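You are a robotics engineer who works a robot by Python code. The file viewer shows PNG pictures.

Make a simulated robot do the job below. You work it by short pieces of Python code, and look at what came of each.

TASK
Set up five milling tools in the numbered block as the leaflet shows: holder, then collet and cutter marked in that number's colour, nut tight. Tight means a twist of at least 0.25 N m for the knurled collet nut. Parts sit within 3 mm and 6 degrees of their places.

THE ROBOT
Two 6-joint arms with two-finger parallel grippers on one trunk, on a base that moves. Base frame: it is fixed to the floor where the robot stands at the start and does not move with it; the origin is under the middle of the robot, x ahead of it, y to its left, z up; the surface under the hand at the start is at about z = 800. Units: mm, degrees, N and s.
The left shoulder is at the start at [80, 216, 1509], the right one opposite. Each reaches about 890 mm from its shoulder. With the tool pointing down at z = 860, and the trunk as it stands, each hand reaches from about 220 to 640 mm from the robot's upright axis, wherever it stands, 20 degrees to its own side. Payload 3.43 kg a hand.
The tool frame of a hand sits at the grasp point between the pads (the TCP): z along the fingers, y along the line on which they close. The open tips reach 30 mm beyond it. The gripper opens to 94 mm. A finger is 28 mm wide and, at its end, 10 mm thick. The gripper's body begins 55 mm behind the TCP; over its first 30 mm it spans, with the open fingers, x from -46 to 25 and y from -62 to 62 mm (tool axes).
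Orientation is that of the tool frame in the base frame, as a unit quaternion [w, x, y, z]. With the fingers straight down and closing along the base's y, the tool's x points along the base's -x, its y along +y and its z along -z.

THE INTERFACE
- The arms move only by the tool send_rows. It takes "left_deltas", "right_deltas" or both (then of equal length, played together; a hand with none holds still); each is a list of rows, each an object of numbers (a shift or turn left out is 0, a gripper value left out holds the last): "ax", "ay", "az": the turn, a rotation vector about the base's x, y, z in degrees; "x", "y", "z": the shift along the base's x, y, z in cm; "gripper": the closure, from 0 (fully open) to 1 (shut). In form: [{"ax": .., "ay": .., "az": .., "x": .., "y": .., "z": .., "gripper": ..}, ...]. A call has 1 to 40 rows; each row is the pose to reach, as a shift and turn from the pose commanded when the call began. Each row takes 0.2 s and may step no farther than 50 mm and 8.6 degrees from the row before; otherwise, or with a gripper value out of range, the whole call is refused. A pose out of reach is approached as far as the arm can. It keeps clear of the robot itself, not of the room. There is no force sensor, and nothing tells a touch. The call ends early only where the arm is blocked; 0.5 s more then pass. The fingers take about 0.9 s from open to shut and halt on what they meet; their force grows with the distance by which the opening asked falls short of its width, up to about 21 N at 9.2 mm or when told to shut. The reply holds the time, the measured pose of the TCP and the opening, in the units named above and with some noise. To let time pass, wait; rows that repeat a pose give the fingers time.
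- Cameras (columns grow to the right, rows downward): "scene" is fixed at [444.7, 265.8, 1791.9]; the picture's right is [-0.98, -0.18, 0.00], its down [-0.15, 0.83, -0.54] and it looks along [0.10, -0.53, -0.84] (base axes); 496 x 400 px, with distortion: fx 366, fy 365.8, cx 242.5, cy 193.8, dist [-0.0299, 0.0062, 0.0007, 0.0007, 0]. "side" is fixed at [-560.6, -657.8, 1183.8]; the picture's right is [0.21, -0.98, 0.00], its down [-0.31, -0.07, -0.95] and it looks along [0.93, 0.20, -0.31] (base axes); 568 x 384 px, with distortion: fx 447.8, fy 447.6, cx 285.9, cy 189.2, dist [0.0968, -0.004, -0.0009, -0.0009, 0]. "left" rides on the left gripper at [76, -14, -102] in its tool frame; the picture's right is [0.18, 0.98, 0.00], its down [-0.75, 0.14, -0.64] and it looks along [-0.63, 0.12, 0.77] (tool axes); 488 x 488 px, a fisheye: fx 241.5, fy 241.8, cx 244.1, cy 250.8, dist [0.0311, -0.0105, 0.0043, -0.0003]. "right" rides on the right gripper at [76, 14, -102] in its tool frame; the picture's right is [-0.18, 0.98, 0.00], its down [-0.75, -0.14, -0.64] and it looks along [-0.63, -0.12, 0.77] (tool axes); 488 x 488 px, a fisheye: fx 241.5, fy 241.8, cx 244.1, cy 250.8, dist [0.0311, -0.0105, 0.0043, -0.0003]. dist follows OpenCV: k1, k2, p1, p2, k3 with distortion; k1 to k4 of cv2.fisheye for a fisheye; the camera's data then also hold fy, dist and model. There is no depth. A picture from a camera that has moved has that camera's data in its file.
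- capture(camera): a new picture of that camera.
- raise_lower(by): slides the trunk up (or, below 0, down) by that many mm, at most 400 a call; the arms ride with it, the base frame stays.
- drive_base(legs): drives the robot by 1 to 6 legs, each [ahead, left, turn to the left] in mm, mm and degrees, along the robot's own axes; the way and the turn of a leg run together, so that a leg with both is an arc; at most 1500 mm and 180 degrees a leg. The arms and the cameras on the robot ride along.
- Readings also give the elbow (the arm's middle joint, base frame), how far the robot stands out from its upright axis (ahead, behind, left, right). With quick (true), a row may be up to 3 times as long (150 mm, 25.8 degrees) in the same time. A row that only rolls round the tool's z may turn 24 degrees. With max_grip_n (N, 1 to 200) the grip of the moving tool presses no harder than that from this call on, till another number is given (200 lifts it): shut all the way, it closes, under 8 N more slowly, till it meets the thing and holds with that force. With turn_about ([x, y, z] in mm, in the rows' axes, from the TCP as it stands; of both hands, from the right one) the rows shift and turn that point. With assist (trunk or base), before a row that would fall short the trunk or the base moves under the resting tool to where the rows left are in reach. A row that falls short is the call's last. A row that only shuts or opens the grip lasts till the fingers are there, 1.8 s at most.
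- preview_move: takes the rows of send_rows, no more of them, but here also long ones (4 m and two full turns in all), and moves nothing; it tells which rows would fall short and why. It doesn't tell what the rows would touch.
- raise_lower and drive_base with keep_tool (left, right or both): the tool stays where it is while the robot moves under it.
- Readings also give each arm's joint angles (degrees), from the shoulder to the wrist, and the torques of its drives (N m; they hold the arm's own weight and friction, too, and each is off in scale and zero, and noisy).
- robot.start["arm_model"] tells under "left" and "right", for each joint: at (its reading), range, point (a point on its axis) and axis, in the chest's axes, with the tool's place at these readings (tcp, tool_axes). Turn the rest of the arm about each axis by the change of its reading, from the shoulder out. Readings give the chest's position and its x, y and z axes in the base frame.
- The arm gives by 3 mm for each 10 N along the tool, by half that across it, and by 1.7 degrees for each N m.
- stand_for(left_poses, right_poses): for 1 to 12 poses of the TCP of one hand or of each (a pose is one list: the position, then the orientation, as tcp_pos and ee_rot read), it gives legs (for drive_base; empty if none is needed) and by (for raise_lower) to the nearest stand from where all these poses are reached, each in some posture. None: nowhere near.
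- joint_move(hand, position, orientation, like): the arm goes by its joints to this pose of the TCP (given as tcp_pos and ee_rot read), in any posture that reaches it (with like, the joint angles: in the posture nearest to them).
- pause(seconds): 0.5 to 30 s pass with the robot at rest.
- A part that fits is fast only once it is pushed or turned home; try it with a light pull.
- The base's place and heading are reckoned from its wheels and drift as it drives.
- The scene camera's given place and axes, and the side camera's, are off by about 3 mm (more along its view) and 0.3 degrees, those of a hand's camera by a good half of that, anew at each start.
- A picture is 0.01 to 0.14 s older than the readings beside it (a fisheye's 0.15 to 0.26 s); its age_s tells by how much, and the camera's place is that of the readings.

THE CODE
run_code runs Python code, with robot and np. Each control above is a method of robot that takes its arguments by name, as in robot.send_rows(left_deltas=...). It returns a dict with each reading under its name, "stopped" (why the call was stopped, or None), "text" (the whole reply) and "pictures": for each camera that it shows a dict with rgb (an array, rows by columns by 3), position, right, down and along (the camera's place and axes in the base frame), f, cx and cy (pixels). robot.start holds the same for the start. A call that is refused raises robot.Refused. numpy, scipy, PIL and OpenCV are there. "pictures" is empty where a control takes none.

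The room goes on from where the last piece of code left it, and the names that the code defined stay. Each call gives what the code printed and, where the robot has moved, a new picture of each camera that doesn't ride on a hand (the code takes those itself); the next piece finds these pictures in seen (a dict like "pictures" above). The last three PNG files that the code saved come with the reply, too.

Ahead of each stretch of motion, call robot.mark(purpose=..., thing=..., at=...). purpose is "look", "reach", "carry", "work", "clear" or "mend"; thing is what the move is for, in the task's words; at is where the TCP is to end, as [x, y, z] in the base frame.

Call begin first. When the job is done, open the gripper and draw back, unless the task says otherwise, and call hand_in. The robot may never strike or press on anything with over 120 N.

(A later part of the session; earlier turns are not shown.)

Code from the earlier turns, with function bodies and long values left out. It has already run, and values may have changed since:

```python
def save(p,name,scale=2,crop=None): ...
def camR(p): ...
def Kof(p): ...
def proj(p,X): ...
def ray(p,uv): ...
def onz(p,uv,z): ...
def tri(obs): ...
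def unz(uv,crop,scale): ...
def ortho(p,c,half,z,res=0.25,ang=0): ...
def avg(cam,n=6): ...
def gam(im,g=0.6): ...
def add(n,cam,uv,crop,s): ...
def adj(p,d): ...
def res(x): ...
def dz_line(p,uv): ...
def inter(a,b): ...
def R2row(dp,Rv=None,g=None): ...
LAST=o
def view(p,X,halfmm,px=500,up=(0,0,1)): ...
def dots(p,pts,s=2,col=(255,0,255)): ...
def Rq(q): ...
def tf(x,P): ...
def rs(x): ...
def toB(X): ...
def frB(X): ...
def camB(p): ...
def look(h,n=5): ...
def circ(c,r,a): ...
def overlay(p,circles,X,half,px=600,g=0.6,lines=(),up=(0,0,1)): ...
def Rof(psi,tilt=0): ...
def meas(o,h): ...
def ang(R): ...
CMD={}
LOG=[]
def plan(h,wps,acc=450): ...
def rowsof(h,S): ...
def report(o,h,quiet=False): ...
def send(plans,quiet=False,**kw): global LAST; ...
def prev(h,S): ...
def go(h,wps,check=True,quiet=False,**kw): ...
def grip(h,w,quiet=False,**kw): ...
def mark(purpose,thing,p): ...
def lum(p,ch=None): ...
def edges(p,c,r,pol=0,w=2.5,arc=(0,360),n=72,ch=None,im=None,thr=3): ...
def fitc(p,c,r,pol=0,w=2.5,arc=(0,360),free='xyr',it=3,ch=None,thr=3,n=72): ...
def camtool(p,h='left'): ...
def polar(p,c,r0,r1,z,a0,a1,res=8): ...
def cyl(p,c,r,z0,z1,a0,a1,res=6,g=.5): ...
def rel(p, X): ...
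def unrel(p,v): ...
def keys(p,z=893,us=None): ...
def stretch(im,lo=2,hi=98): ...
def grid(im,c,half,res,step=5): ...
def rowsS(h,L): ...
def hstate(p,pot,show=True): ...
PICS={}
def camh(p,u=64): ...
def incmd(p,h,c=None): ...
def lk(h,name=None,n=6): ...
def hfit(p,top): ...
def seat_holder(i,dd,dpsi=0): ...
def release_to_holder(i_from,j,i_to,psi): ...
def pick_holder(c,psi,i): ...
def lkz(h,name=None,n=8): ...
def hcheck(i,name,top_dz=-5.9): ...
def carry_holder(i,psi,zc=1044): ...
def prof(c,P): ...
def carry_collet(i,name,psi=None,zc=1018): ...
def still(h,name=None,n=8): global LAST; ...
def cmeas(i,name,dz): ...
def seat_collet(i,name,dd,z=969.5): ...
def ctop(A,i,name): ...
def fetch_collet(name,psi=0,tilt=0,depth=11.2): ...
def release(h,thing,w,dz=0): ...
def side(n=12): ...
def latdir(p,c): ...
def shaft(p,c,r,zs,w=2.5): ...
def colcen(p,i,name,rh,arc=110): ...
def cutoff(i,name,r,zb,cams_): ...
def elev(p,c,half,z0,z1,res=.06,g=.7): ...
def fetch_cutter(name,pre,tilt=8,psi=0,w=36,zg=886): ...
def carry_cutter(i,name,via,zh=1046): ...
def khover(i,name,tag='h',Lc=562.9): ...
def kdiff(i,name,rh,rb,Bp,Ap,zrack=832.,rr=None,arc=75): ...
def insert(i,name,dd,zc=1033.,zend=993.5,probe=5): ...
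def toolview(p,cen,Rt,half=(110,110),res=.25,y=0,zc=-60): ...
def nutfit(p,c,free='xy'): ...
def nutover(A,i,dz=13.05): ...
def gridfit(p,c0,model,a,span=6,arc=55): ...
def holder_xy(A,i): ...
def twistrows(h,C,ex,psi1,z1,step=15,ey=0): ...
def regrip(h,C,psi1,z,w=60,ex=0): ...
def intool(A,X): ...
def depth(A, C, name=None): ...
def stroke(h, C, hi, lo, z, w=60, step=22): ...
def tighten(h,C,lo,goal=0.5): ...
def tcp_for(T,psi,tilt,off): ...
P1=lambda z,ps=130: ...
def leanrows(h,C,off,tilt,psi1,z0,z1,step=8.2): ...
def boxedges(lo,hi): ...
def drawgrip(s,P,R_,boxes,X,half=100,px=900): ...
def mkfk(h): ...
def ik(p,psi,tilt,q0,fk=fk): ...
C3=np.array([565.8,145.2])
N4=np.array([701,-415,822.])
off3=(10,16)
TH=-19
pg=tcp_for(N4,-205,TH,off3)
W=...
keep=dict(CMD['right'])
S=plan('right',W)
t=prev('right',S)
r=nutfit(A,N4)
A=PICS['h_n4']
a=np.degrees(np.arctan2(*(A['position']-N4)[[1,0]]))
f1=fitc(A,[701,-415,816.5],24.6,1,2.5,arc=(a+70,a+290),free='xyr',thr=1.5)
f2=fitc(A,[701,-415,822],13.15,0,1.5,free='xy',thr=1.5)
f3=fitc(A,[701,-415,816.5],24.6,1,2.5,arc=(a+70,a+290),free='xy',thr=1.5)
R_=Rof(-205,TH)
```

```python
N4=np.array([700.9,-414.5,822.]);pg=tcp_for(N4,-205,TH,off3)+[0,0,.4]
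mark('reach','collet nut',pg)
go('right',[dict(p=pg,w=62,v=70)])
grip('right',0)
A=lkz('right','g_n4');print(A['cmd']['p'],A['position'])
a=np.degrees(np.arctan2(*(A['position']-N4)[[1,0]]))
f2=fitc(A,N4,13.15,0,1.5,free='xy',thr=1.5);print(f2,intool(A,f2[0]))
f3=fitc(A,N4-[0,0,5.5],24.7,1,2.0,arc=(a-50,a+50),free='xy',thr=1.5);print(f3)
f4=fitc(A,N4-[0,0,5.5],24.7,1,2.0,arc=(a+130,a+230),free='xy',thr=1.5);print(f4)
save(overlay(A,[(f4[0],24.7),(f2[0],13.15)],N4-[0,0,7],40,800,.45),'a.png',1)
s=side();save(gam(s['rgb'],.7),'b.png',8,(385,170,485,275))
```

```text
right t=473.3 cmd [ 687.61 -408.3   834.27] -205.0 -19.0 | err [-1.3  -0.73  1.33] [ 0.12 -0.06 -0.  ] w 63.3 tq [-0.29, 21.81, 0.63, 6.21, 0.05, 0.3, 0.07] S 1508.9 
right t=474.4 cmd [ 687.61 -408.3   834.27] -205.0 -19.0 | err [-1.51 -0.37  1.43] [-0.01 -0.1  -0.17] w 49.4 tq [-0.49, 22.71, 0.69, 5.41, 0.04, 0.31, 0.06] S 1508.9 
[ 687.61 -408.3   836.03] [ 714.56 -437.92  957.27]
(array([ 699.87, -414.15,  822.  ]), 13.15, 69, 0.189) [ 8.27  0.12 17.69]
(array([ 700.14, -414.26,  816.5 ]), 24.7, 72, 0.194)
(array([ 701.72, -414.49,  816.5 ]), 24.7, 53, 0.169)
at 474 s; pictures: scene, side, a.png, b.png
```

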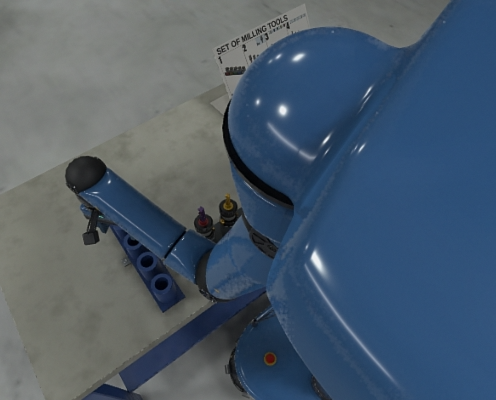

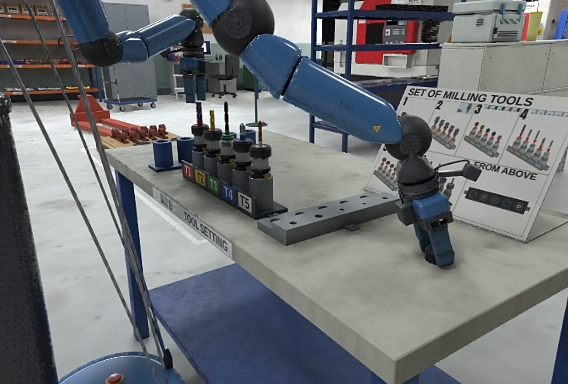

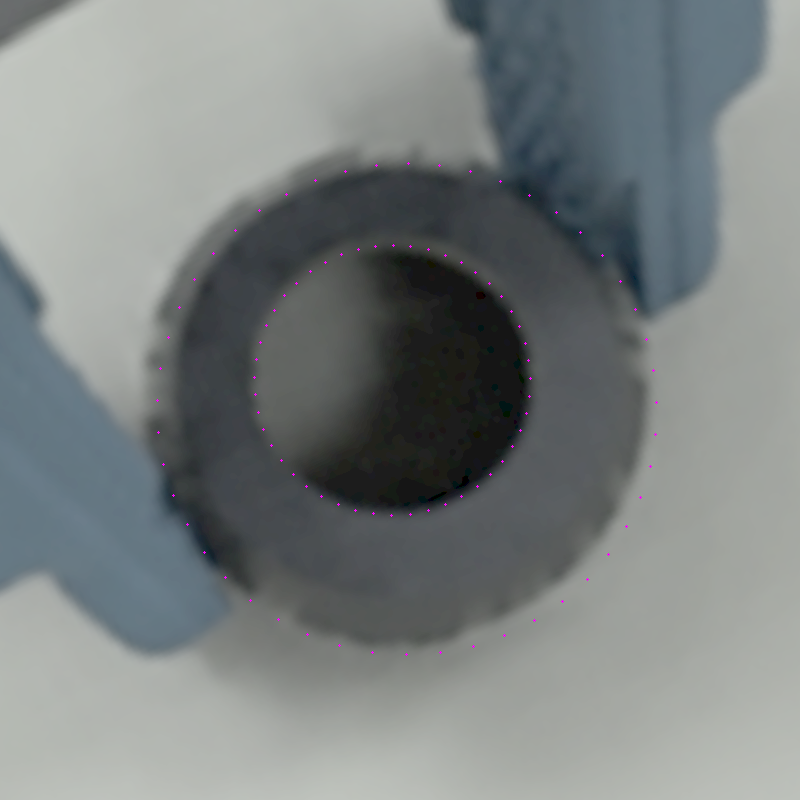

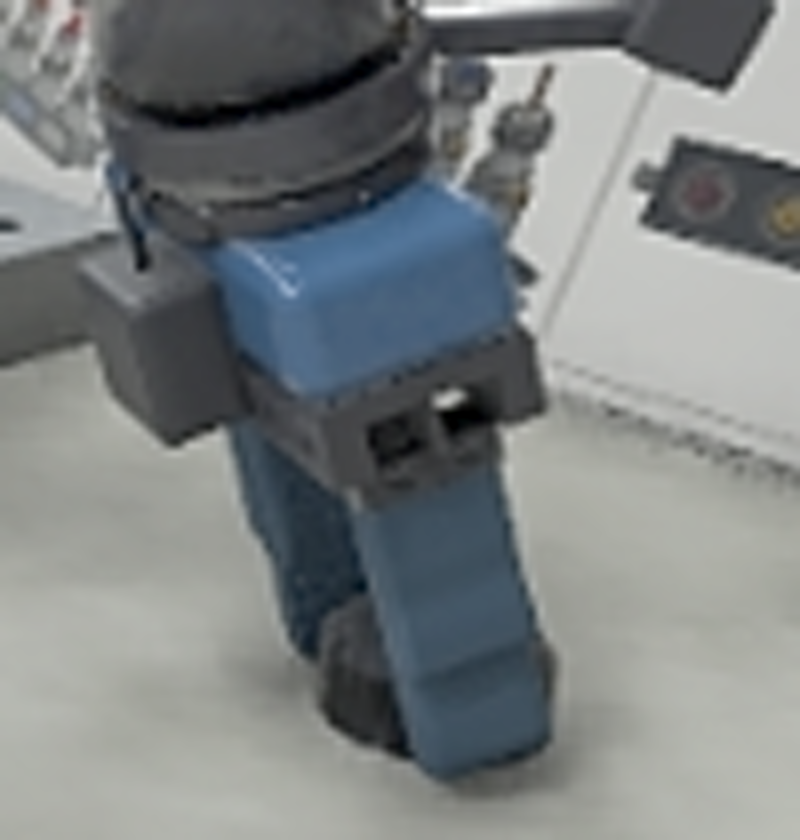

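```python
off3=(8.4,17.4)
def planN(h,wps,off):
    keep=dict(CMD[h]);c=keep
    CMD[h]=dict(keep,p=c['p']+Rof(c['psi'],c['tilt'])@np.array([off[0],0,off[1]]))
    try: S=plan(h,wps)
    finally: CMD[h]=keep
    for s in S: s[:3]=tcp_for(s[:3],s[3],s[4],off)
    return S
C3=np.array([565.8,145.2])
W=[dict(z=875,r=30,v=140),dict(p=[700,-200,975],psi=-160,r=90,v=220),dict(p=[655,125,1068],psi=-98,r=55,v=200),dict(p=[*C3,1069],psi=-88,v=130,r=5),dict(z=1040,psi=-72,v=80,r=10),dict(z=985,psi=-25,v=80)]
S=planN('right',W,off3);print(S[:,:4].round(0))
q=np.array(LAST['right_joint angles']);J=[]
for s_ in S: q,e=ik(s_[:3],s_[3],s_[4],q);J.append(q)
print(np.array(J)[:,5].round(0))
t=prev('right',S[:-2]);print(t)
assert 'every row is in reach' in t and np.array(J)[:,5].min()>-114.3
mark('carry','collet nut',tcp_for([*C3,958],-25,TH,off3))
send({'right':S})
A=still('right','o_t3')
save(gam(A['rgb'],.7),'a.png',2)
save(gam(view(A,[*C3,975],45,800)['rgb'],.55),'b.png',1)
```

```text
[[ 688. -408.  844. -205.]
 [ 688. -408.  867. -205.]
 [ 687. -400.  887. -203.]
 [ 687. -383.  901. -199.]
 [ 687. -356.  915. -193.]
 [ 686. -319.  933. -185.]
 [ 686. -282.  951. -177.]
 [ 686. -247.  967. -169.]
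 [ 685. -212.  982. -162.]
 [ 682. -177.  995. -155.]
 [ 679. -141. 1008. -147.]
 [ 675. -105. 1018. -140.]
 [ 671.  -69. 1029. -133.]
 [ 667.  -32. 1040. -126.]
 [ 664.    4. 1051. -119.]
 [ 660.   41. 1061. -112.]
 [ 657.   74. 1071. -105.]
 [ 647.   98. 1077. -100.]
 [ 627.  116. 1081.  -95.]
 [ 602.  123. 1082.  -92.]
 [ 579.  129. 1083.  -89.]
 [ 568.  131. 1082.  -88.]
 [ 567.  132. 1079.  -86.]
 [ 568.  132. 1073.  -83.]
 [ 568.  132. 1068.  -80.]
 [ 569.  132. 1062.  -77.]
 [ 570.  132. 1057.  -74.]
 [ 570.  132. 1053.  -71.]
 [ 571.  133. 1050.  -69.]
 [ 571.  133. 1046.  -66.]
 [ 572.  133. 1043.  -63.]
 [ 573.  133. 1039.  -60.]
 [ 573.  134. 1036.  -57.]
 [ 574.  134. 1032.  -54.]
 [ 574.  135. 1029.  -51.]
 [ 575.  135. 1025.  -48.]
 [ 575.  136. 1022.  -45.]
 [ 576.  136. 1018.  -42.]
 [ 576.  137. 1015.  -39.]
 [ 577.  137. 1011.  -36.]
 [ 577.  138. 1008.  -33.]
 [ 578.  138. 1004.  -30.]
 [ 578.  139. 1001.  -27.]
 [ 578.  139.  999.  -25.]]
[ -48.  -55.  -60.  -64.  -69.  -74.  -79.  -83.  -86.  -90.  -93.  -95.  -98. -100. -102. -105. -106. -108. -109. -110. -111. -111. -111. -111. -111. -111.
 -111. -111. -111. -111. -112. -112. -112. -112. -112. -113. -113. -113. -113. -113. -113. -113. -113. -113.]
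every row is in reach
right t=482.9 cmd [ 576.85  137.26 1011.24] -35.7 -19.0 | err [-0.29  0.45  0.26] [ 0.02 -0.05  0.09] w 49.4 tq [-0.06, 17.32, 0.67, 7.39, 0.58, -0.23, 0.07] S 1508.9 
right t=484.1 cmd [578.13 139.45 998.72] -25.0 -19.0 | err [-1.33 -0.54  1.28] [0.11 0.03 0.06] w 49.4 tq [-0.37, 17.97, 0.62, 6.67, 0.44, -0.3, -0.04] S 1508.9
at 485 s; pictures: scene, side, a.png, b.png
```

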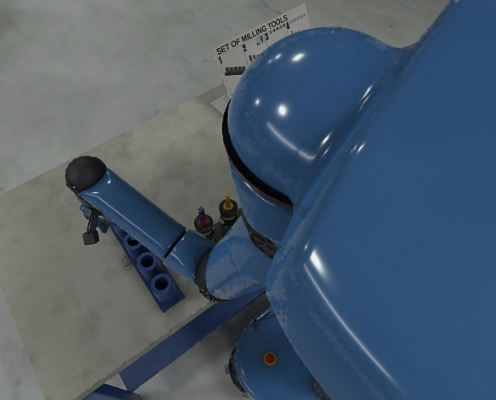

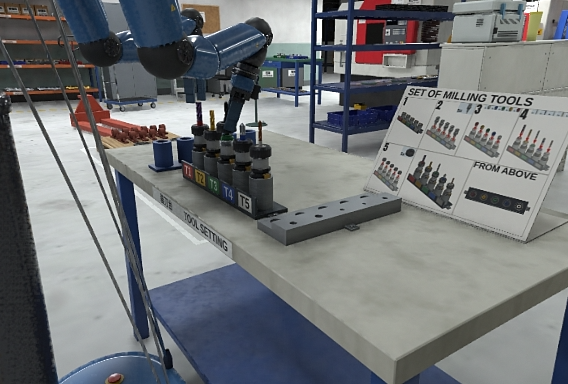

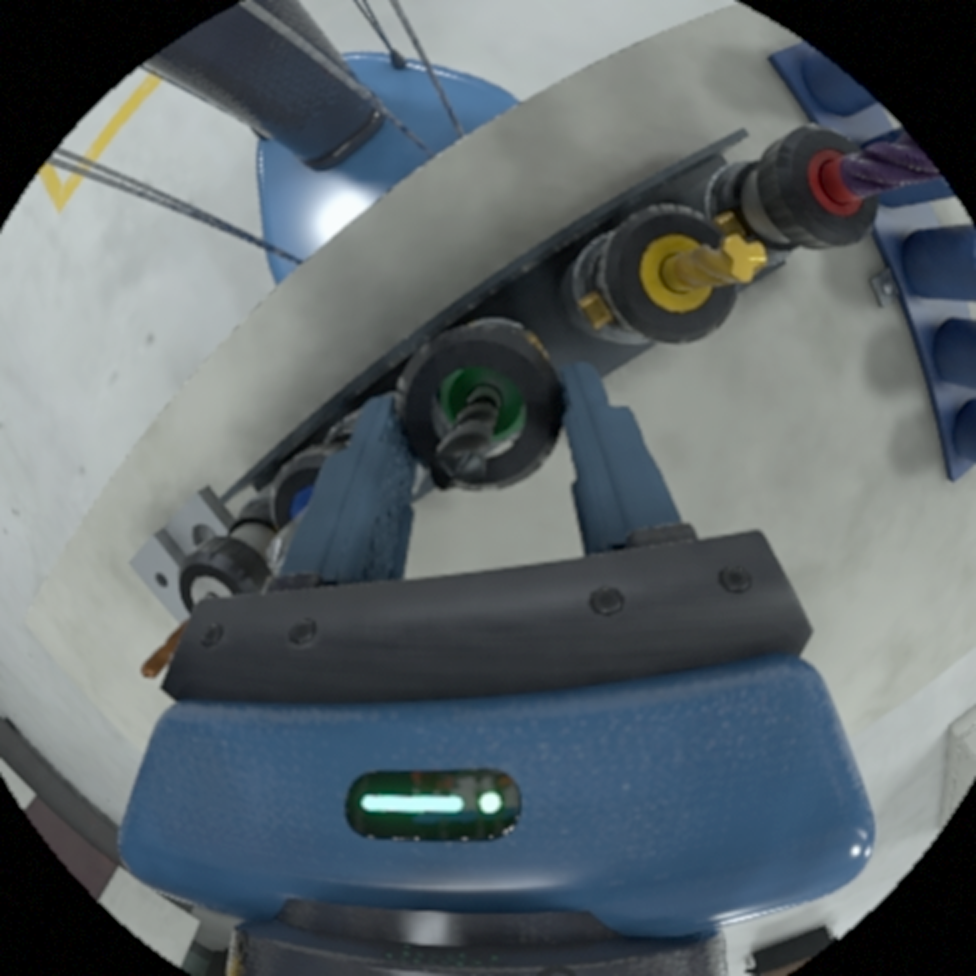

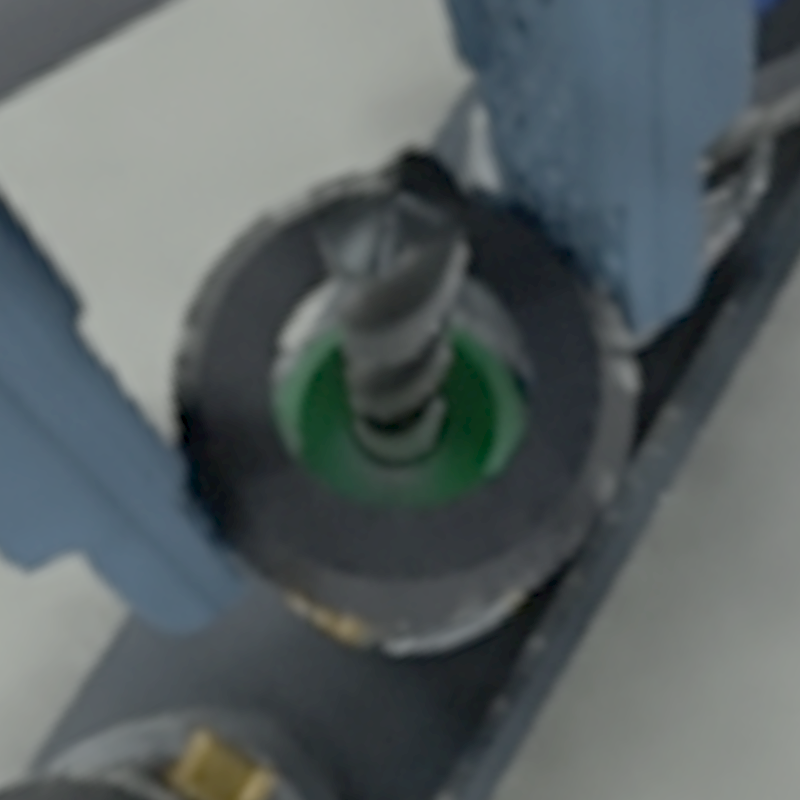

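```python
A=PICS['o_t3'];c=A['cmd'];top=c['p']+Rof(c['psi'],c['tilt'])@np.array([8.4,0,17.4]);print(top,A['position'])
a=np.degrees(np.arctan2(*(A['position'][:2]-C3)[[1,0]]))
h=fitc(A,top,13.15,0,1.5,arc=(a-130,a+130),free='xy',thr=1.2);print('hole',h,intool(A,h[0]))
t=fitc(A,top,21,0,1.5,arc=(a-90,a+90),free='xy',thr=.8);print('top',t)
f1=fitc(A,[*C3,955],12.8,1,1.8,arc=(a+60,a+150),free='xy',thr=1.2);f2=fitc(A,[*C3,955],12.8,1,1.8,arc=(a-150,a-60),free='xy',thr=1.2)
f=fitc(A,[*C3,955],12.8,1,1.8,arc=(a+55,a+305),free='xyr',thr=1.2);print('face',f,f1,f2)
b=fitc(A,[*C3,955],5.0,-1,1.5,arc=(a-80,a+80),free='xy',thr=1.2);print('bore',b)
y=fitc(A,[566,225.2,955],13.1,-1,2.5,free='xyr',thr=1.5);print('yellow face',y)
save(overlay(A,[(h[0],13.15),(h[0],21),(f[0],f[1]),(b[0],5)],[*C3,972],30,800,.5),'a.png',1)
save(np.hstack([gam(PICS[k]['rgb'][150:260,185:300],.5) for k in ('g_n4','o_t3')]),'b.png',5)
```

```text
[565.8  145.2  985.91] [ 551.18  169.06 1120.86]
hole (array([565.8 , 145.19, 985.91]), 13.15, 50, 0.206) [ 8.4  -0.01 17.4 ]
top (array([565.7 , 144.98, 985.91]), 21, 71, 0.09)
face (array([566.69, 144.16, 955.  ]), np.float64(12.71), 49, 0.09) (array([566.83, 144.12, 955.  ]), 12.8, 59, 0.038) (array([566.58, 144.25, 955.  ]), 12.8, 65, 0.019)
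bore (array([566.63, 144.23, 955.  ]), 5.0, 72, 0.112)
yellow face (array([565.77, 224.89, 955.  ]), np.float64(13.24), 61, 0.029)
at 485 s; pictures: a.png, b.png
```

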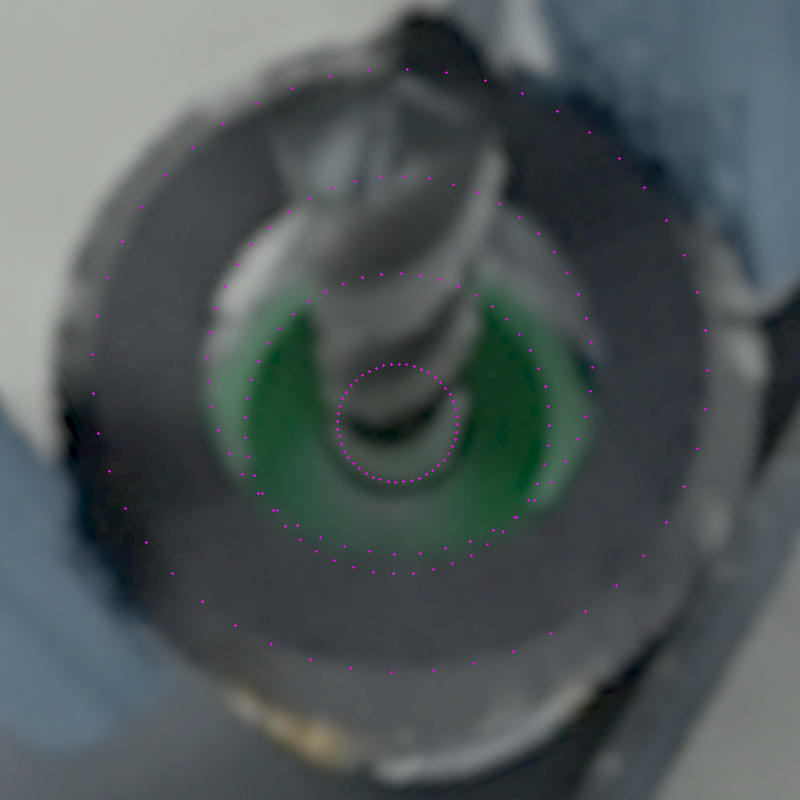

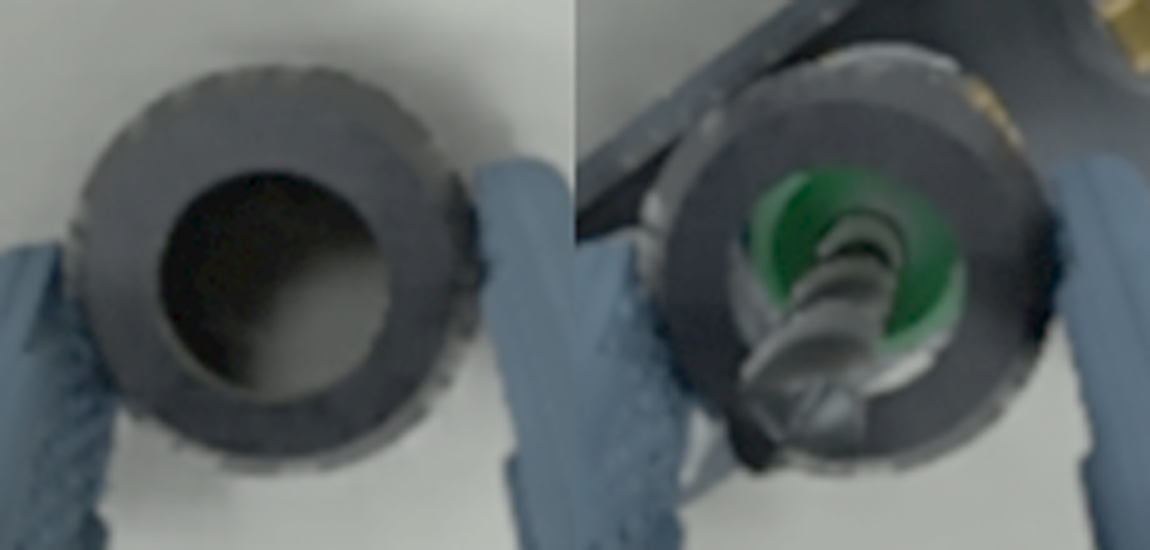

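```python
C3=np.array([566.6,144.3])
P3=lambda z,ps=-25,off=None: tcp_for([*C3,z],ps,TH,off or off3)
go('right',[dict(p=P3(966.5),v=35)])
A=still('right','o_t3b');c=A['cmd'];top=c['p']+Rof(c['psi'],c['tilt'])@np.array([8.4,0,17.4]);print(top,A['position'])
a=np.degrees(np.arctan2(*(A['position'][:2]-C3)[[1,0]]))
h=fitc(A,top,13.15,0,1.5,arc=(a-120,a+120),free='xy',thr=1.2);print('hole',h,intool(A,h[0]))
b=fitc(A,[*C3,955],5.0,-1,1.5,arc=(a-80,a+80),free='xy',thr=1.2);print('bore',b)
y=fitc(A,[566,225.2,955],13.1,-1,2.5,free='xyr',thr=1.5);print('yellow face',y)
save(overlay(A,[(h[0],13.15),(h[0],21),(b[0],5)],[*C3,965],30,800,.5),'a.png',1)
save(gam(A['rgb'],.6),'b.png',2)
s=side();save(gam(s['rgb'],.7),'c.png',8,(190,60,280,160))
```

```text
right t=485.4 cmd [578.93 138.55 980.22] -25.0 -19.0 | err [-0.47 -0.96  0.68] [ 0.23 -0.01 -0.07] w 49.4 tq [0.37, 17.14, 0.64, 7.38, 0.46, -0.18, 0.0] S 1508.9 
[566.6  144.3  967.08] [ 551.98  168.16 1102.03]
hole (array([566.49, 144.42, 967.08]), 13.15, 64, 0.1) [ 8.54  0.07 17.45]
bore (array([566.63, 144.58, 955.  ]), 5.0, 72, 0.108)
yellow face (array([565.7 , 224.86, 955.  ]), np.float64(13.18), 61, 0.078)
at 486 s; pictures: scene, side, a.png, b.png, c.png
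```

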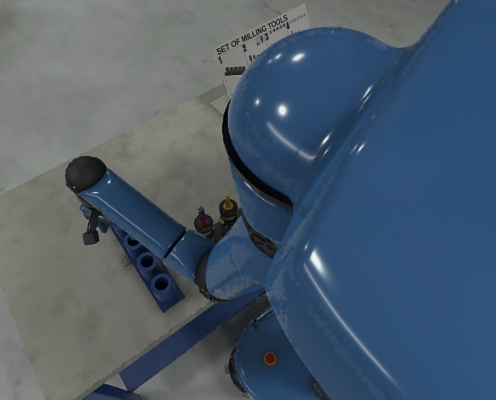

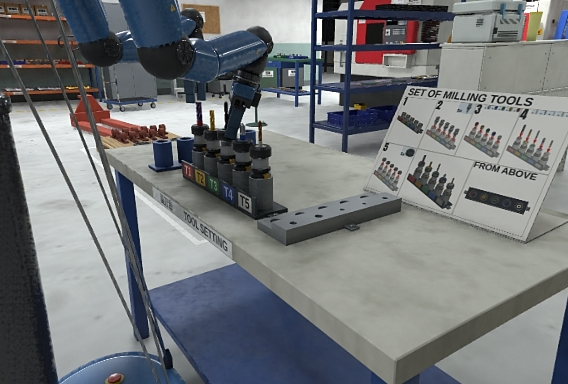

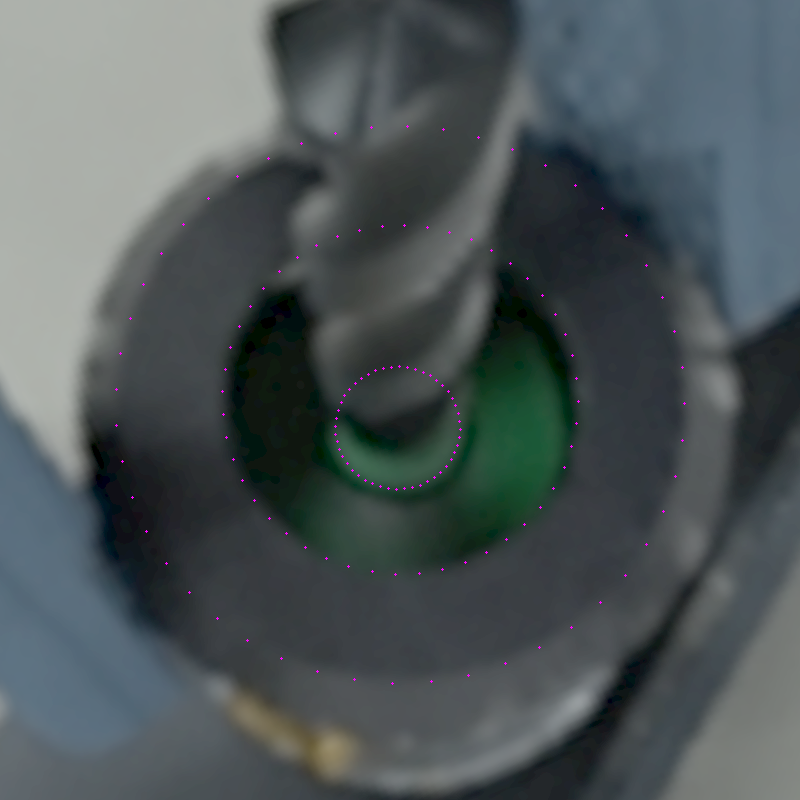

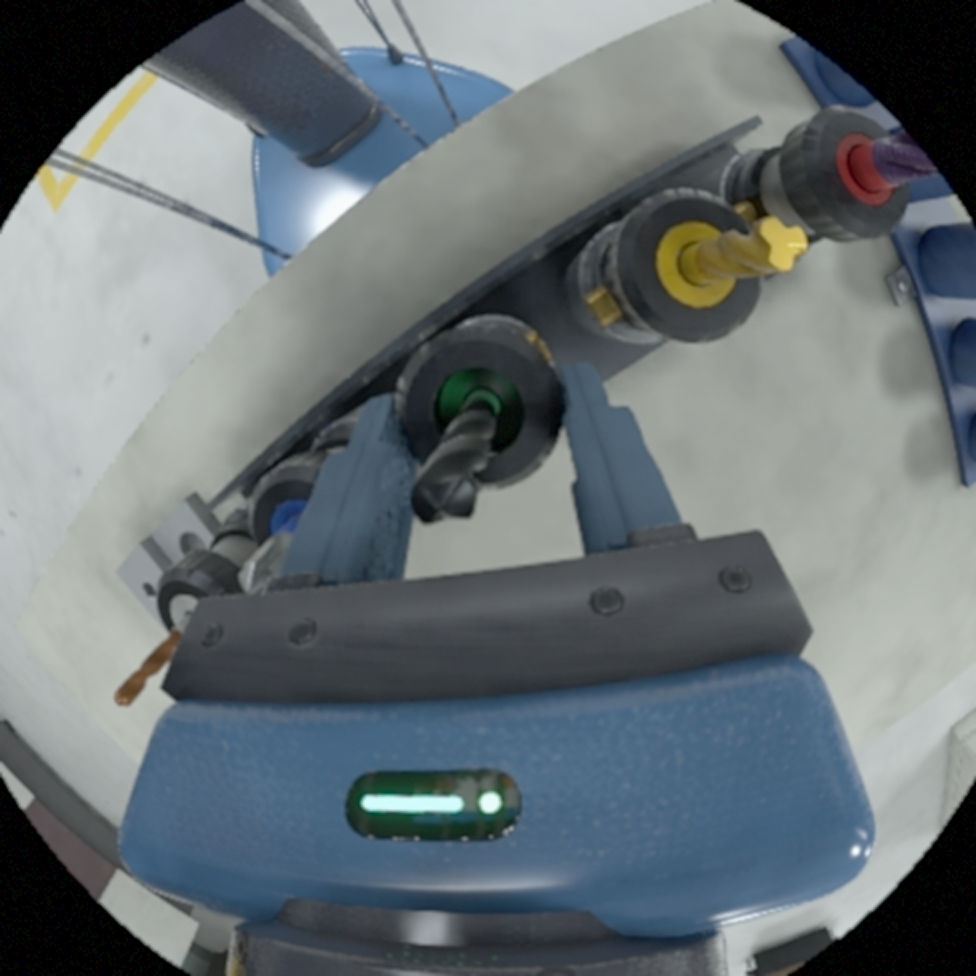

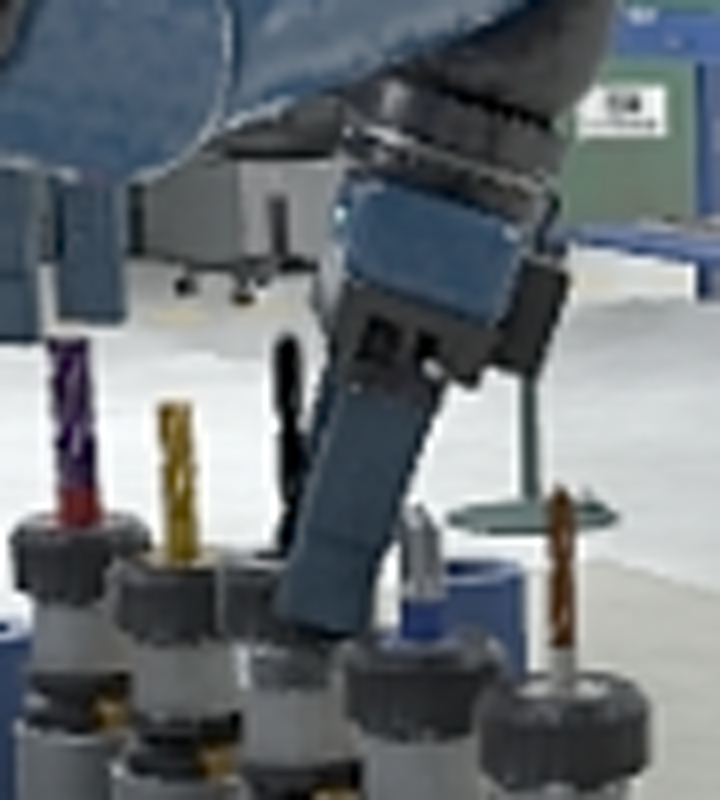

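```python
C3=np.array([566.55,144.5]);off3=(8.5,17.4)
def ntop(): 
    c=CMD['right'];return LOG[-1][2]+Rof(c['psi'],c['tilt'])@np.array([off3[0],0,off3[1]])
o=go('right',[dict(p=P3(958.4),v=25)]);zn=ntop()[2];print('nut top',ntop())
if zn<963:
    S=leanrows('right',C3,off3,TH,-133,958.4,958.0)
    t=prev('right',S);print(t);assert 'every row is in reach' in t
    mark('work','collet nut',S[-1][:3])
    o=send({'right':S});print(o['right_joint angles'],ntop())
A=lkz('right','t3_1')
save(gam(A['rgb'],.6),'b.png',2)
s=side();save(gam(s['rgb'],.7),'c.png',8,(190,60,280,160))
```

```text
right t=486.6 cmd [578.97 138.71 972.08] -25.0 -19.0 | err [-1.65 -1.65  2.12] [ 0.24 -0.1  -0.13] w 49.4 tq [-0.03, 16.27, 0.57, 5.79, 0.38, 0.01, -0.06] S 1509.7 
nut top [564.9  142.85 960.52]
every row is in reach
right t=490.1 cmd [557.21 134.48 971.68] -133.0 -19.0 | err [-0.99 -0.89  3.42] [ 0.03 -0.46  0.25] w 49.4 tq [-0.24, 7.86, 0.55, 6.75, -0.12, 0.32, 0.09] S 1509.5 
[-32.9, -8.5, 0.0, 109.4, 3.9, -81.8, 167.8] [565.56 143.61 961.42]
at 490 s; pictures: scene, side, b.png, c.png
```

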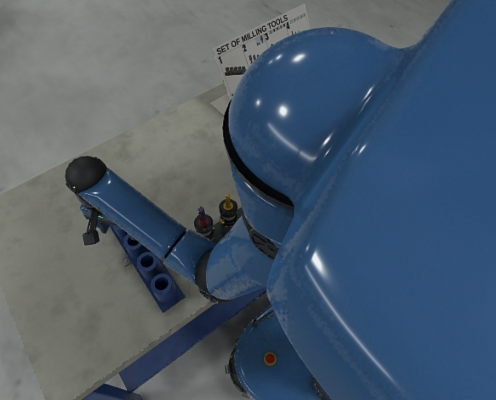

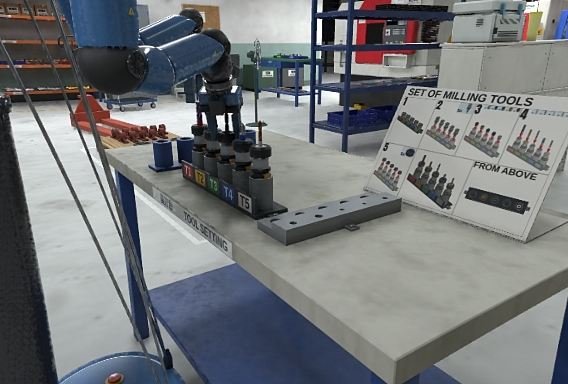

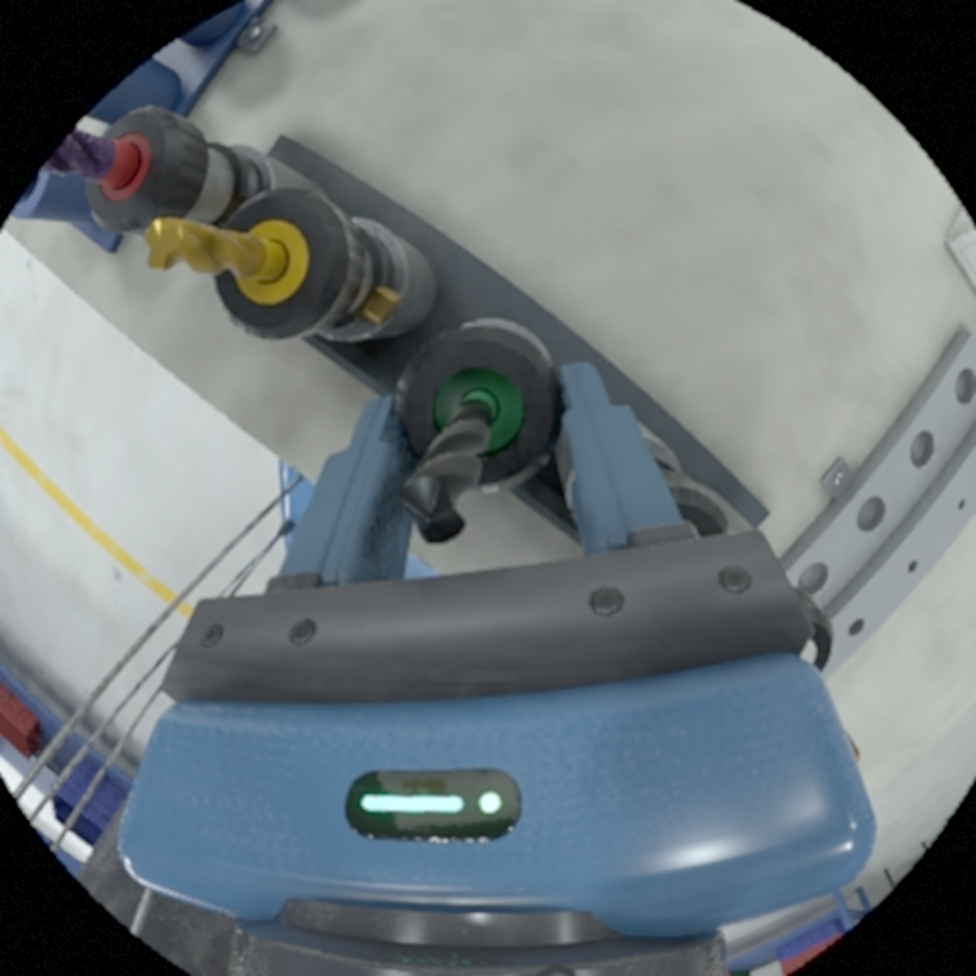

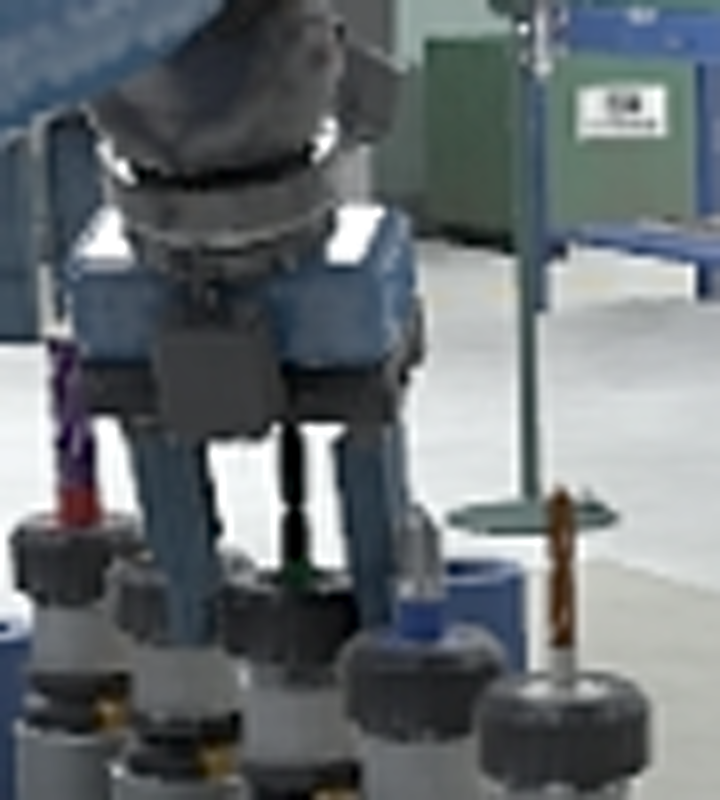

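```python
off3=(9.0,16.5);C3=np.array([566.3,144.6])
def leanback(hi,z,w=60):
    c=CMD['right'];keep=dict(c)
    mark('work','collet nut',tcp_for([*C3,z],hi,TH,off3))
    S0=rowsS('right',[dict(w=w)]);d0=c['p']-tcp_for([*C3,z],c['psi'],TH,off3)
    CMD['right']=dict(keep,w=w);S1=leanrows('right',C3,off3,TH,hi,z,z,8.4);CMD['right']=keep
    f=np.clip(np.linspace(1,-3,len(S1)+1)[1:],0,1);S1[:,:3]+=f[:,None]*d0
    S2=S1[-1:].copy();S2[0,5]=0
    return send({'right':np.vstack([S0,S1,S2])})
def leanfwd(lo,z,step=8.4):
    z1=z-(CMD['right']['psi']-lo)/360*1.5
    S=leanrows('right',C3,off3,TH,lo,z,z1,step);mark('work','collet nut',S[-1][:3])
    o=send({'right':S});print('   J',o['right_joint angles'],'nut top',ntop());return z1
z3=960.3;turned=108
o=leanback(63,z3);print(o['right_joint angles'])
A=lkz('right','t3_2')
save(gam(A['rgb'],.6),'b.png',2)
s=side();save(gam(s['rgb'],.7),'c.png',8,(190,60,280,160))
```

```text
right t=497.4 cmd [572.6  156.97 972.97] 63.0 -19.0 | err [-1.66 -1.7   1.63] [ 0.19 -0.03  0.04] w 48.6 tq [0.12, 18.65, 0.7, 6.49, -0.08, -0.16, 0.0] S 1509.6 
[-39.9, 16.1, 0.0, 80.1, -7.5, -113.7, -23.6]
at 497 s; pictures: scene, side, b.png, c.png
```

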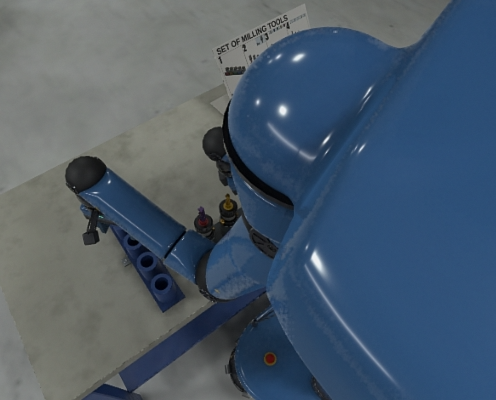

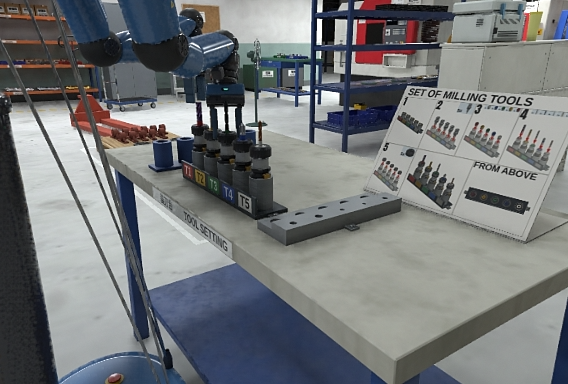

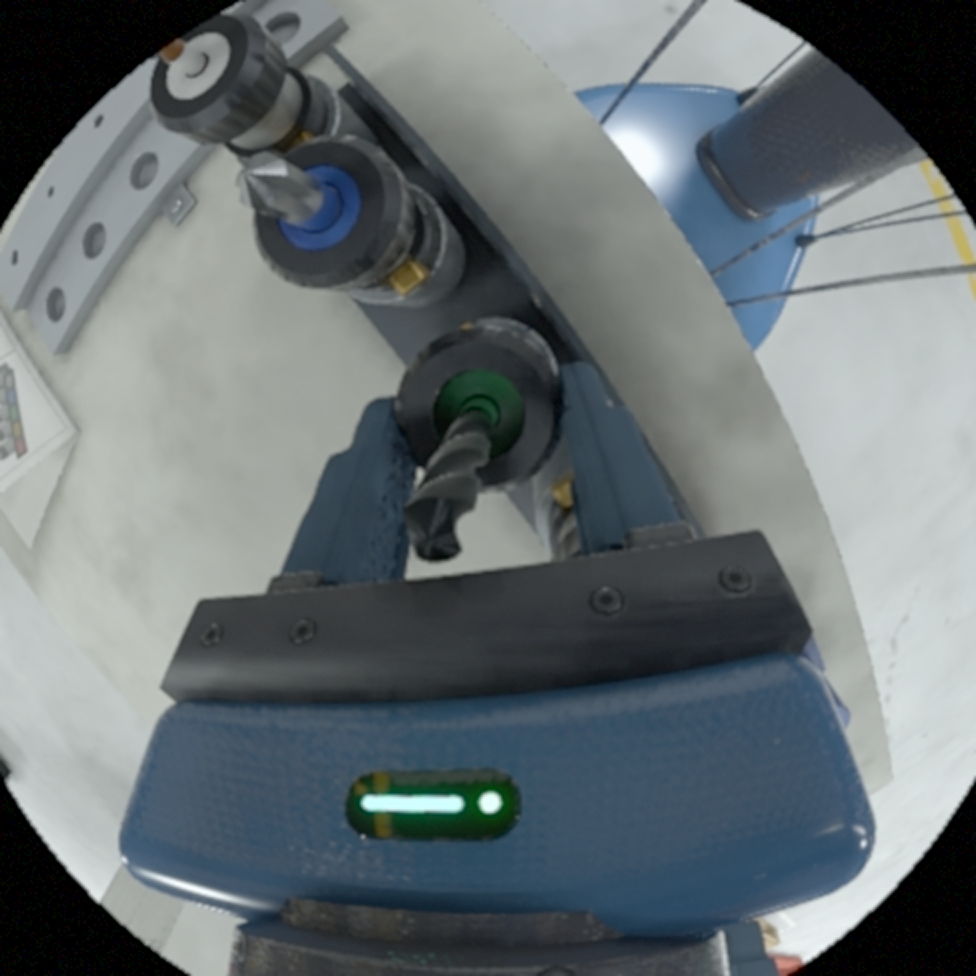

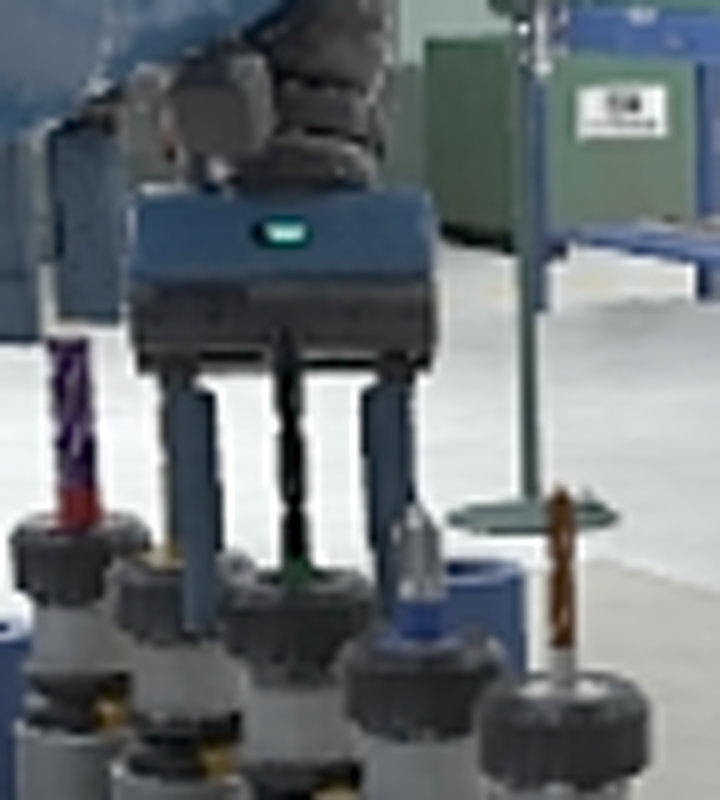

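```python
z3=leanfwd(-134,z3);turned+=197
for k in range(2):
    leanback(66,z3);z3=leanfwd(-134,z3);turned+=200
    if LAST['right_joint torques'][6]>0.25: break
print(turned,z3)
A=lkz('right','t3_3')
save(gam(A['rgb'],.6),'b.png',2)
s=side();save(gam(s['rgb'],.7),'c.png',8,(190,60,280,160))
```

```text
right t=502.8 cmd [556.66 134.61 972.15] -134.0 -19.0 | err [-1.27 -0.3   0.65] [ 0.01 -0.11  0.08] w 48.4 tq [0.43, 11.36, 0.7, 7.98, 0.39, 0.51, 0.04] S 1508.4 
   J [-33.2, -8.5, 0.0, 109.2, 3.6, -81.9, 169.0] nut top [565.03 144.3  960.13]
right t=509.8 cmd [571.95 157.28 972.15] 66.0 -19.0 | err [-1.49 -1.79  1.05] [ 0.27 -0.14 -0.01] w 49.5 tq [-0.09, 18.71, 0.7, 6.78, -0.18, -0.17, 0.03] S 1508.5 
right t=515.2 cmd [556.66 134.61 971.32] -134.0 -19.0 | err [-1.57 -0.86  0.18] [ 0.39 -0.34 -0.08] w 49.5 tq [1.19, 7.27, 0.79, 6.77, -0.36, 0.02, 0.13] S 1509.1 
   J [-33.1, -8.6, 0.0, 109.0, 3.8, -81.4, 168.5] nut top [564.73 143.74 958.83]
right t=522.1 cmd [571.95 157.28 971.32] 66.0 -19.0 | err [-1.66 -0.02  0.38] [ 0.12 -0.21  0.2 ] w 49.4 tq [0.3, 20.36, 0.58, 6.83, -0.19, -0.42, -0.02] S 1509.1 
right t=527.4 cmd [556.66 134.61 970.48] -134.0 -19.0 | err [-1.1  -1.93  0.82] [0.33 0.01 0.23] w 49.4 tq [1.18, 12.45, 0.71, 8.89, -0.17, 0.61, 0.03] S 1509.1 
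   J [-33.2, -8.4, 0.0, 108.8, 3.6, -81.7, 168.6] nut top [565.2  142.67 958.63]
705 957.8124999999999
at 527 s; pictures: scene, side, b.png, c.png
```

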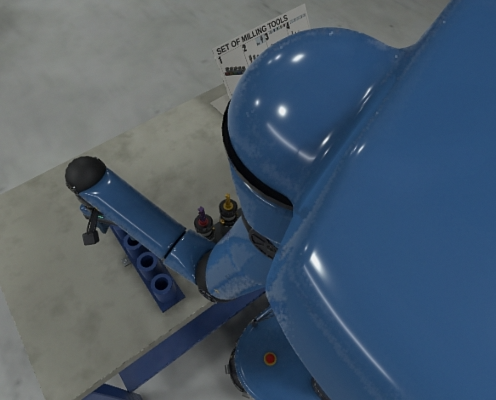

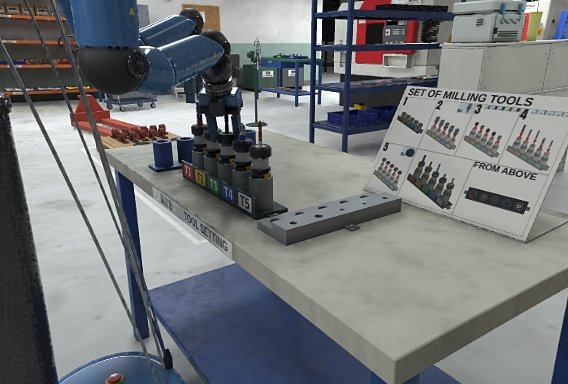

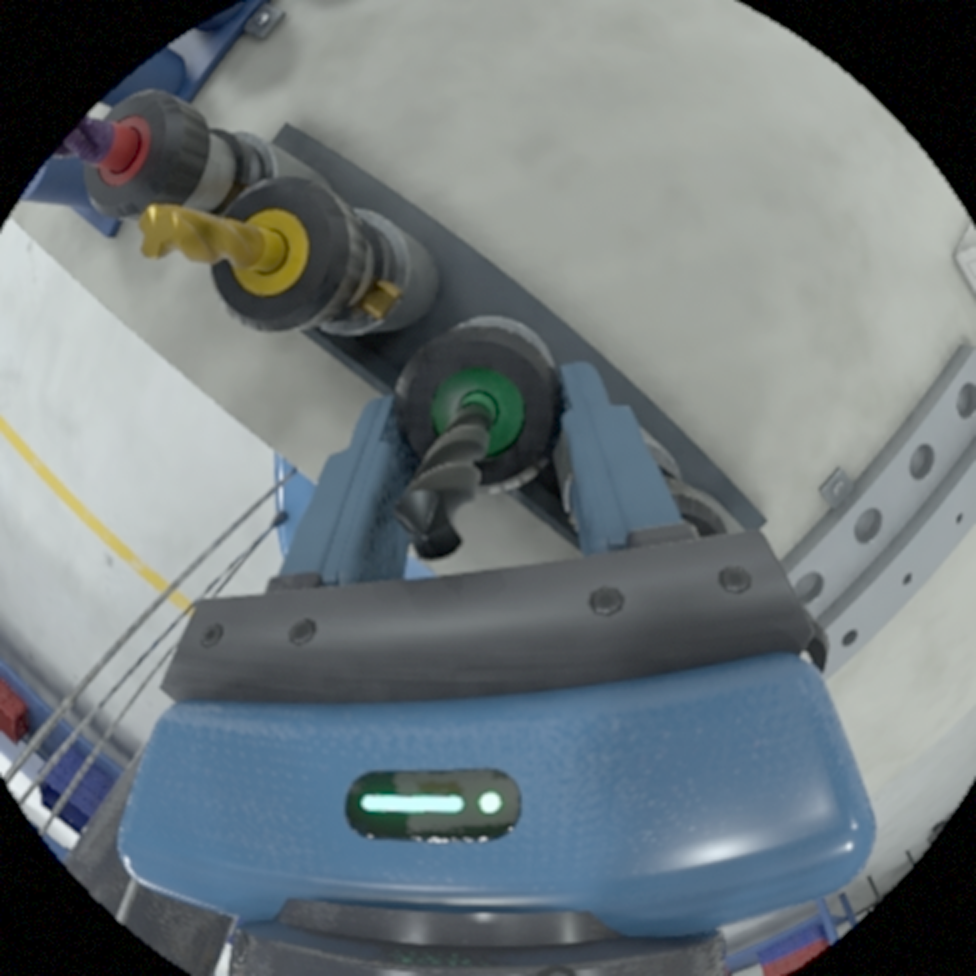

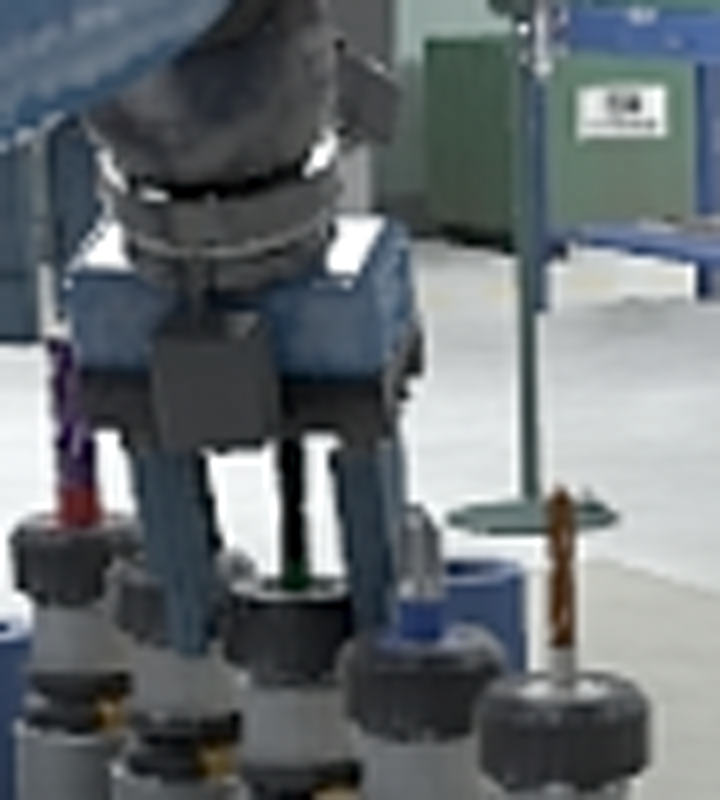

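```python
for k in range(3):
    leanback(65,z3);z3=leanfwd(-134,z3);turned+=199
    if LAST['right_joint torques'][6]>0.25: break
print(turned,z3)
A=lkz('right','t3_4')
save(gam(A['rgb'],.6),'b.png',2)
s=side();save(gam(s['rgb'],.7),'c.png',8,(190,60,280,160))
```

```text
right t=534.5 cmd [572.17 157.18 970.48] 65.0 -19.0 | err [-1.03  0.2   1.72] [ 0.21 -0.22  0.05] w 48.5 tq [0.36, 18.9, 0.69, 6.48, -0.1, -0.15, 0.0] S 1508.4 
right t=539.9 cmd [556.66 134.61 969.65] -134.0 -19.0 | err [-1.17 -1.86  1.55] [-0.1   0.11  0.05] w 48.4 tq [0.07, 10.79, 0.77, 8.39, -0.23, 0.48, 0.12] S 1508.4 
   J [-33.3, -8.5, 0.0, 108.8, 3.5, -81.7, 169.1] nut top [565.13 142.74 958.53]
right t=546.7 cmd [572.17 157.18 969.65] 65.0 -19.0 | err [-1.77 -1.34  0.25] [ 0.11 -0.   -0.11] w 49.8 tq [0.0, 20.62, 0.73, 6.95, -0.5, -0.36, 0.02] S 1508.4 
right t=552.1 cmd [556.66 134.61 968.83] -134.0 -19.0 | err [-0.49 -0.39  0.97] [-0.08 -0.11 -0.05] w 49.8 tq [0.27, 10.59, 0.74, 8.75, 0.13, 0.57, 0.07] S 1508.4 
   J [-33.1, -8.5, 0.0, 108.5, 3.7, -81.3, 168.9] nut top [565.81 144.21 957.13]
right t=559.1 cmd [572.17 157.18 968.83] 65.0 -19.0 | err [ 0.43 -0.9   2.07] [0.07 0.15 0.08] w 49.3 tq [-0.16, 18.3, 0.56, 6.71, -0.15, -0.16, 0.06] S 1508.4 
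right t=564.5 cmd [556.66 134.61 968.  ] -134.0 -19.0 | err [-1.43 -0.86  1.  ] [-0.1   0.    0.05] w 49.2 tq [0.06, 8.97, 0.78, 7.73, -0.21, 0.43, 0.08] S 1508.4 
   J [-33.3, -8.5, 0.0, 108.4, 3.4, -81.3, 169.1] nut top [564.87 143.74 956.33]
1302 955.3249999999999
at 564 s; pictures: scene, side, b.png, c.png
```

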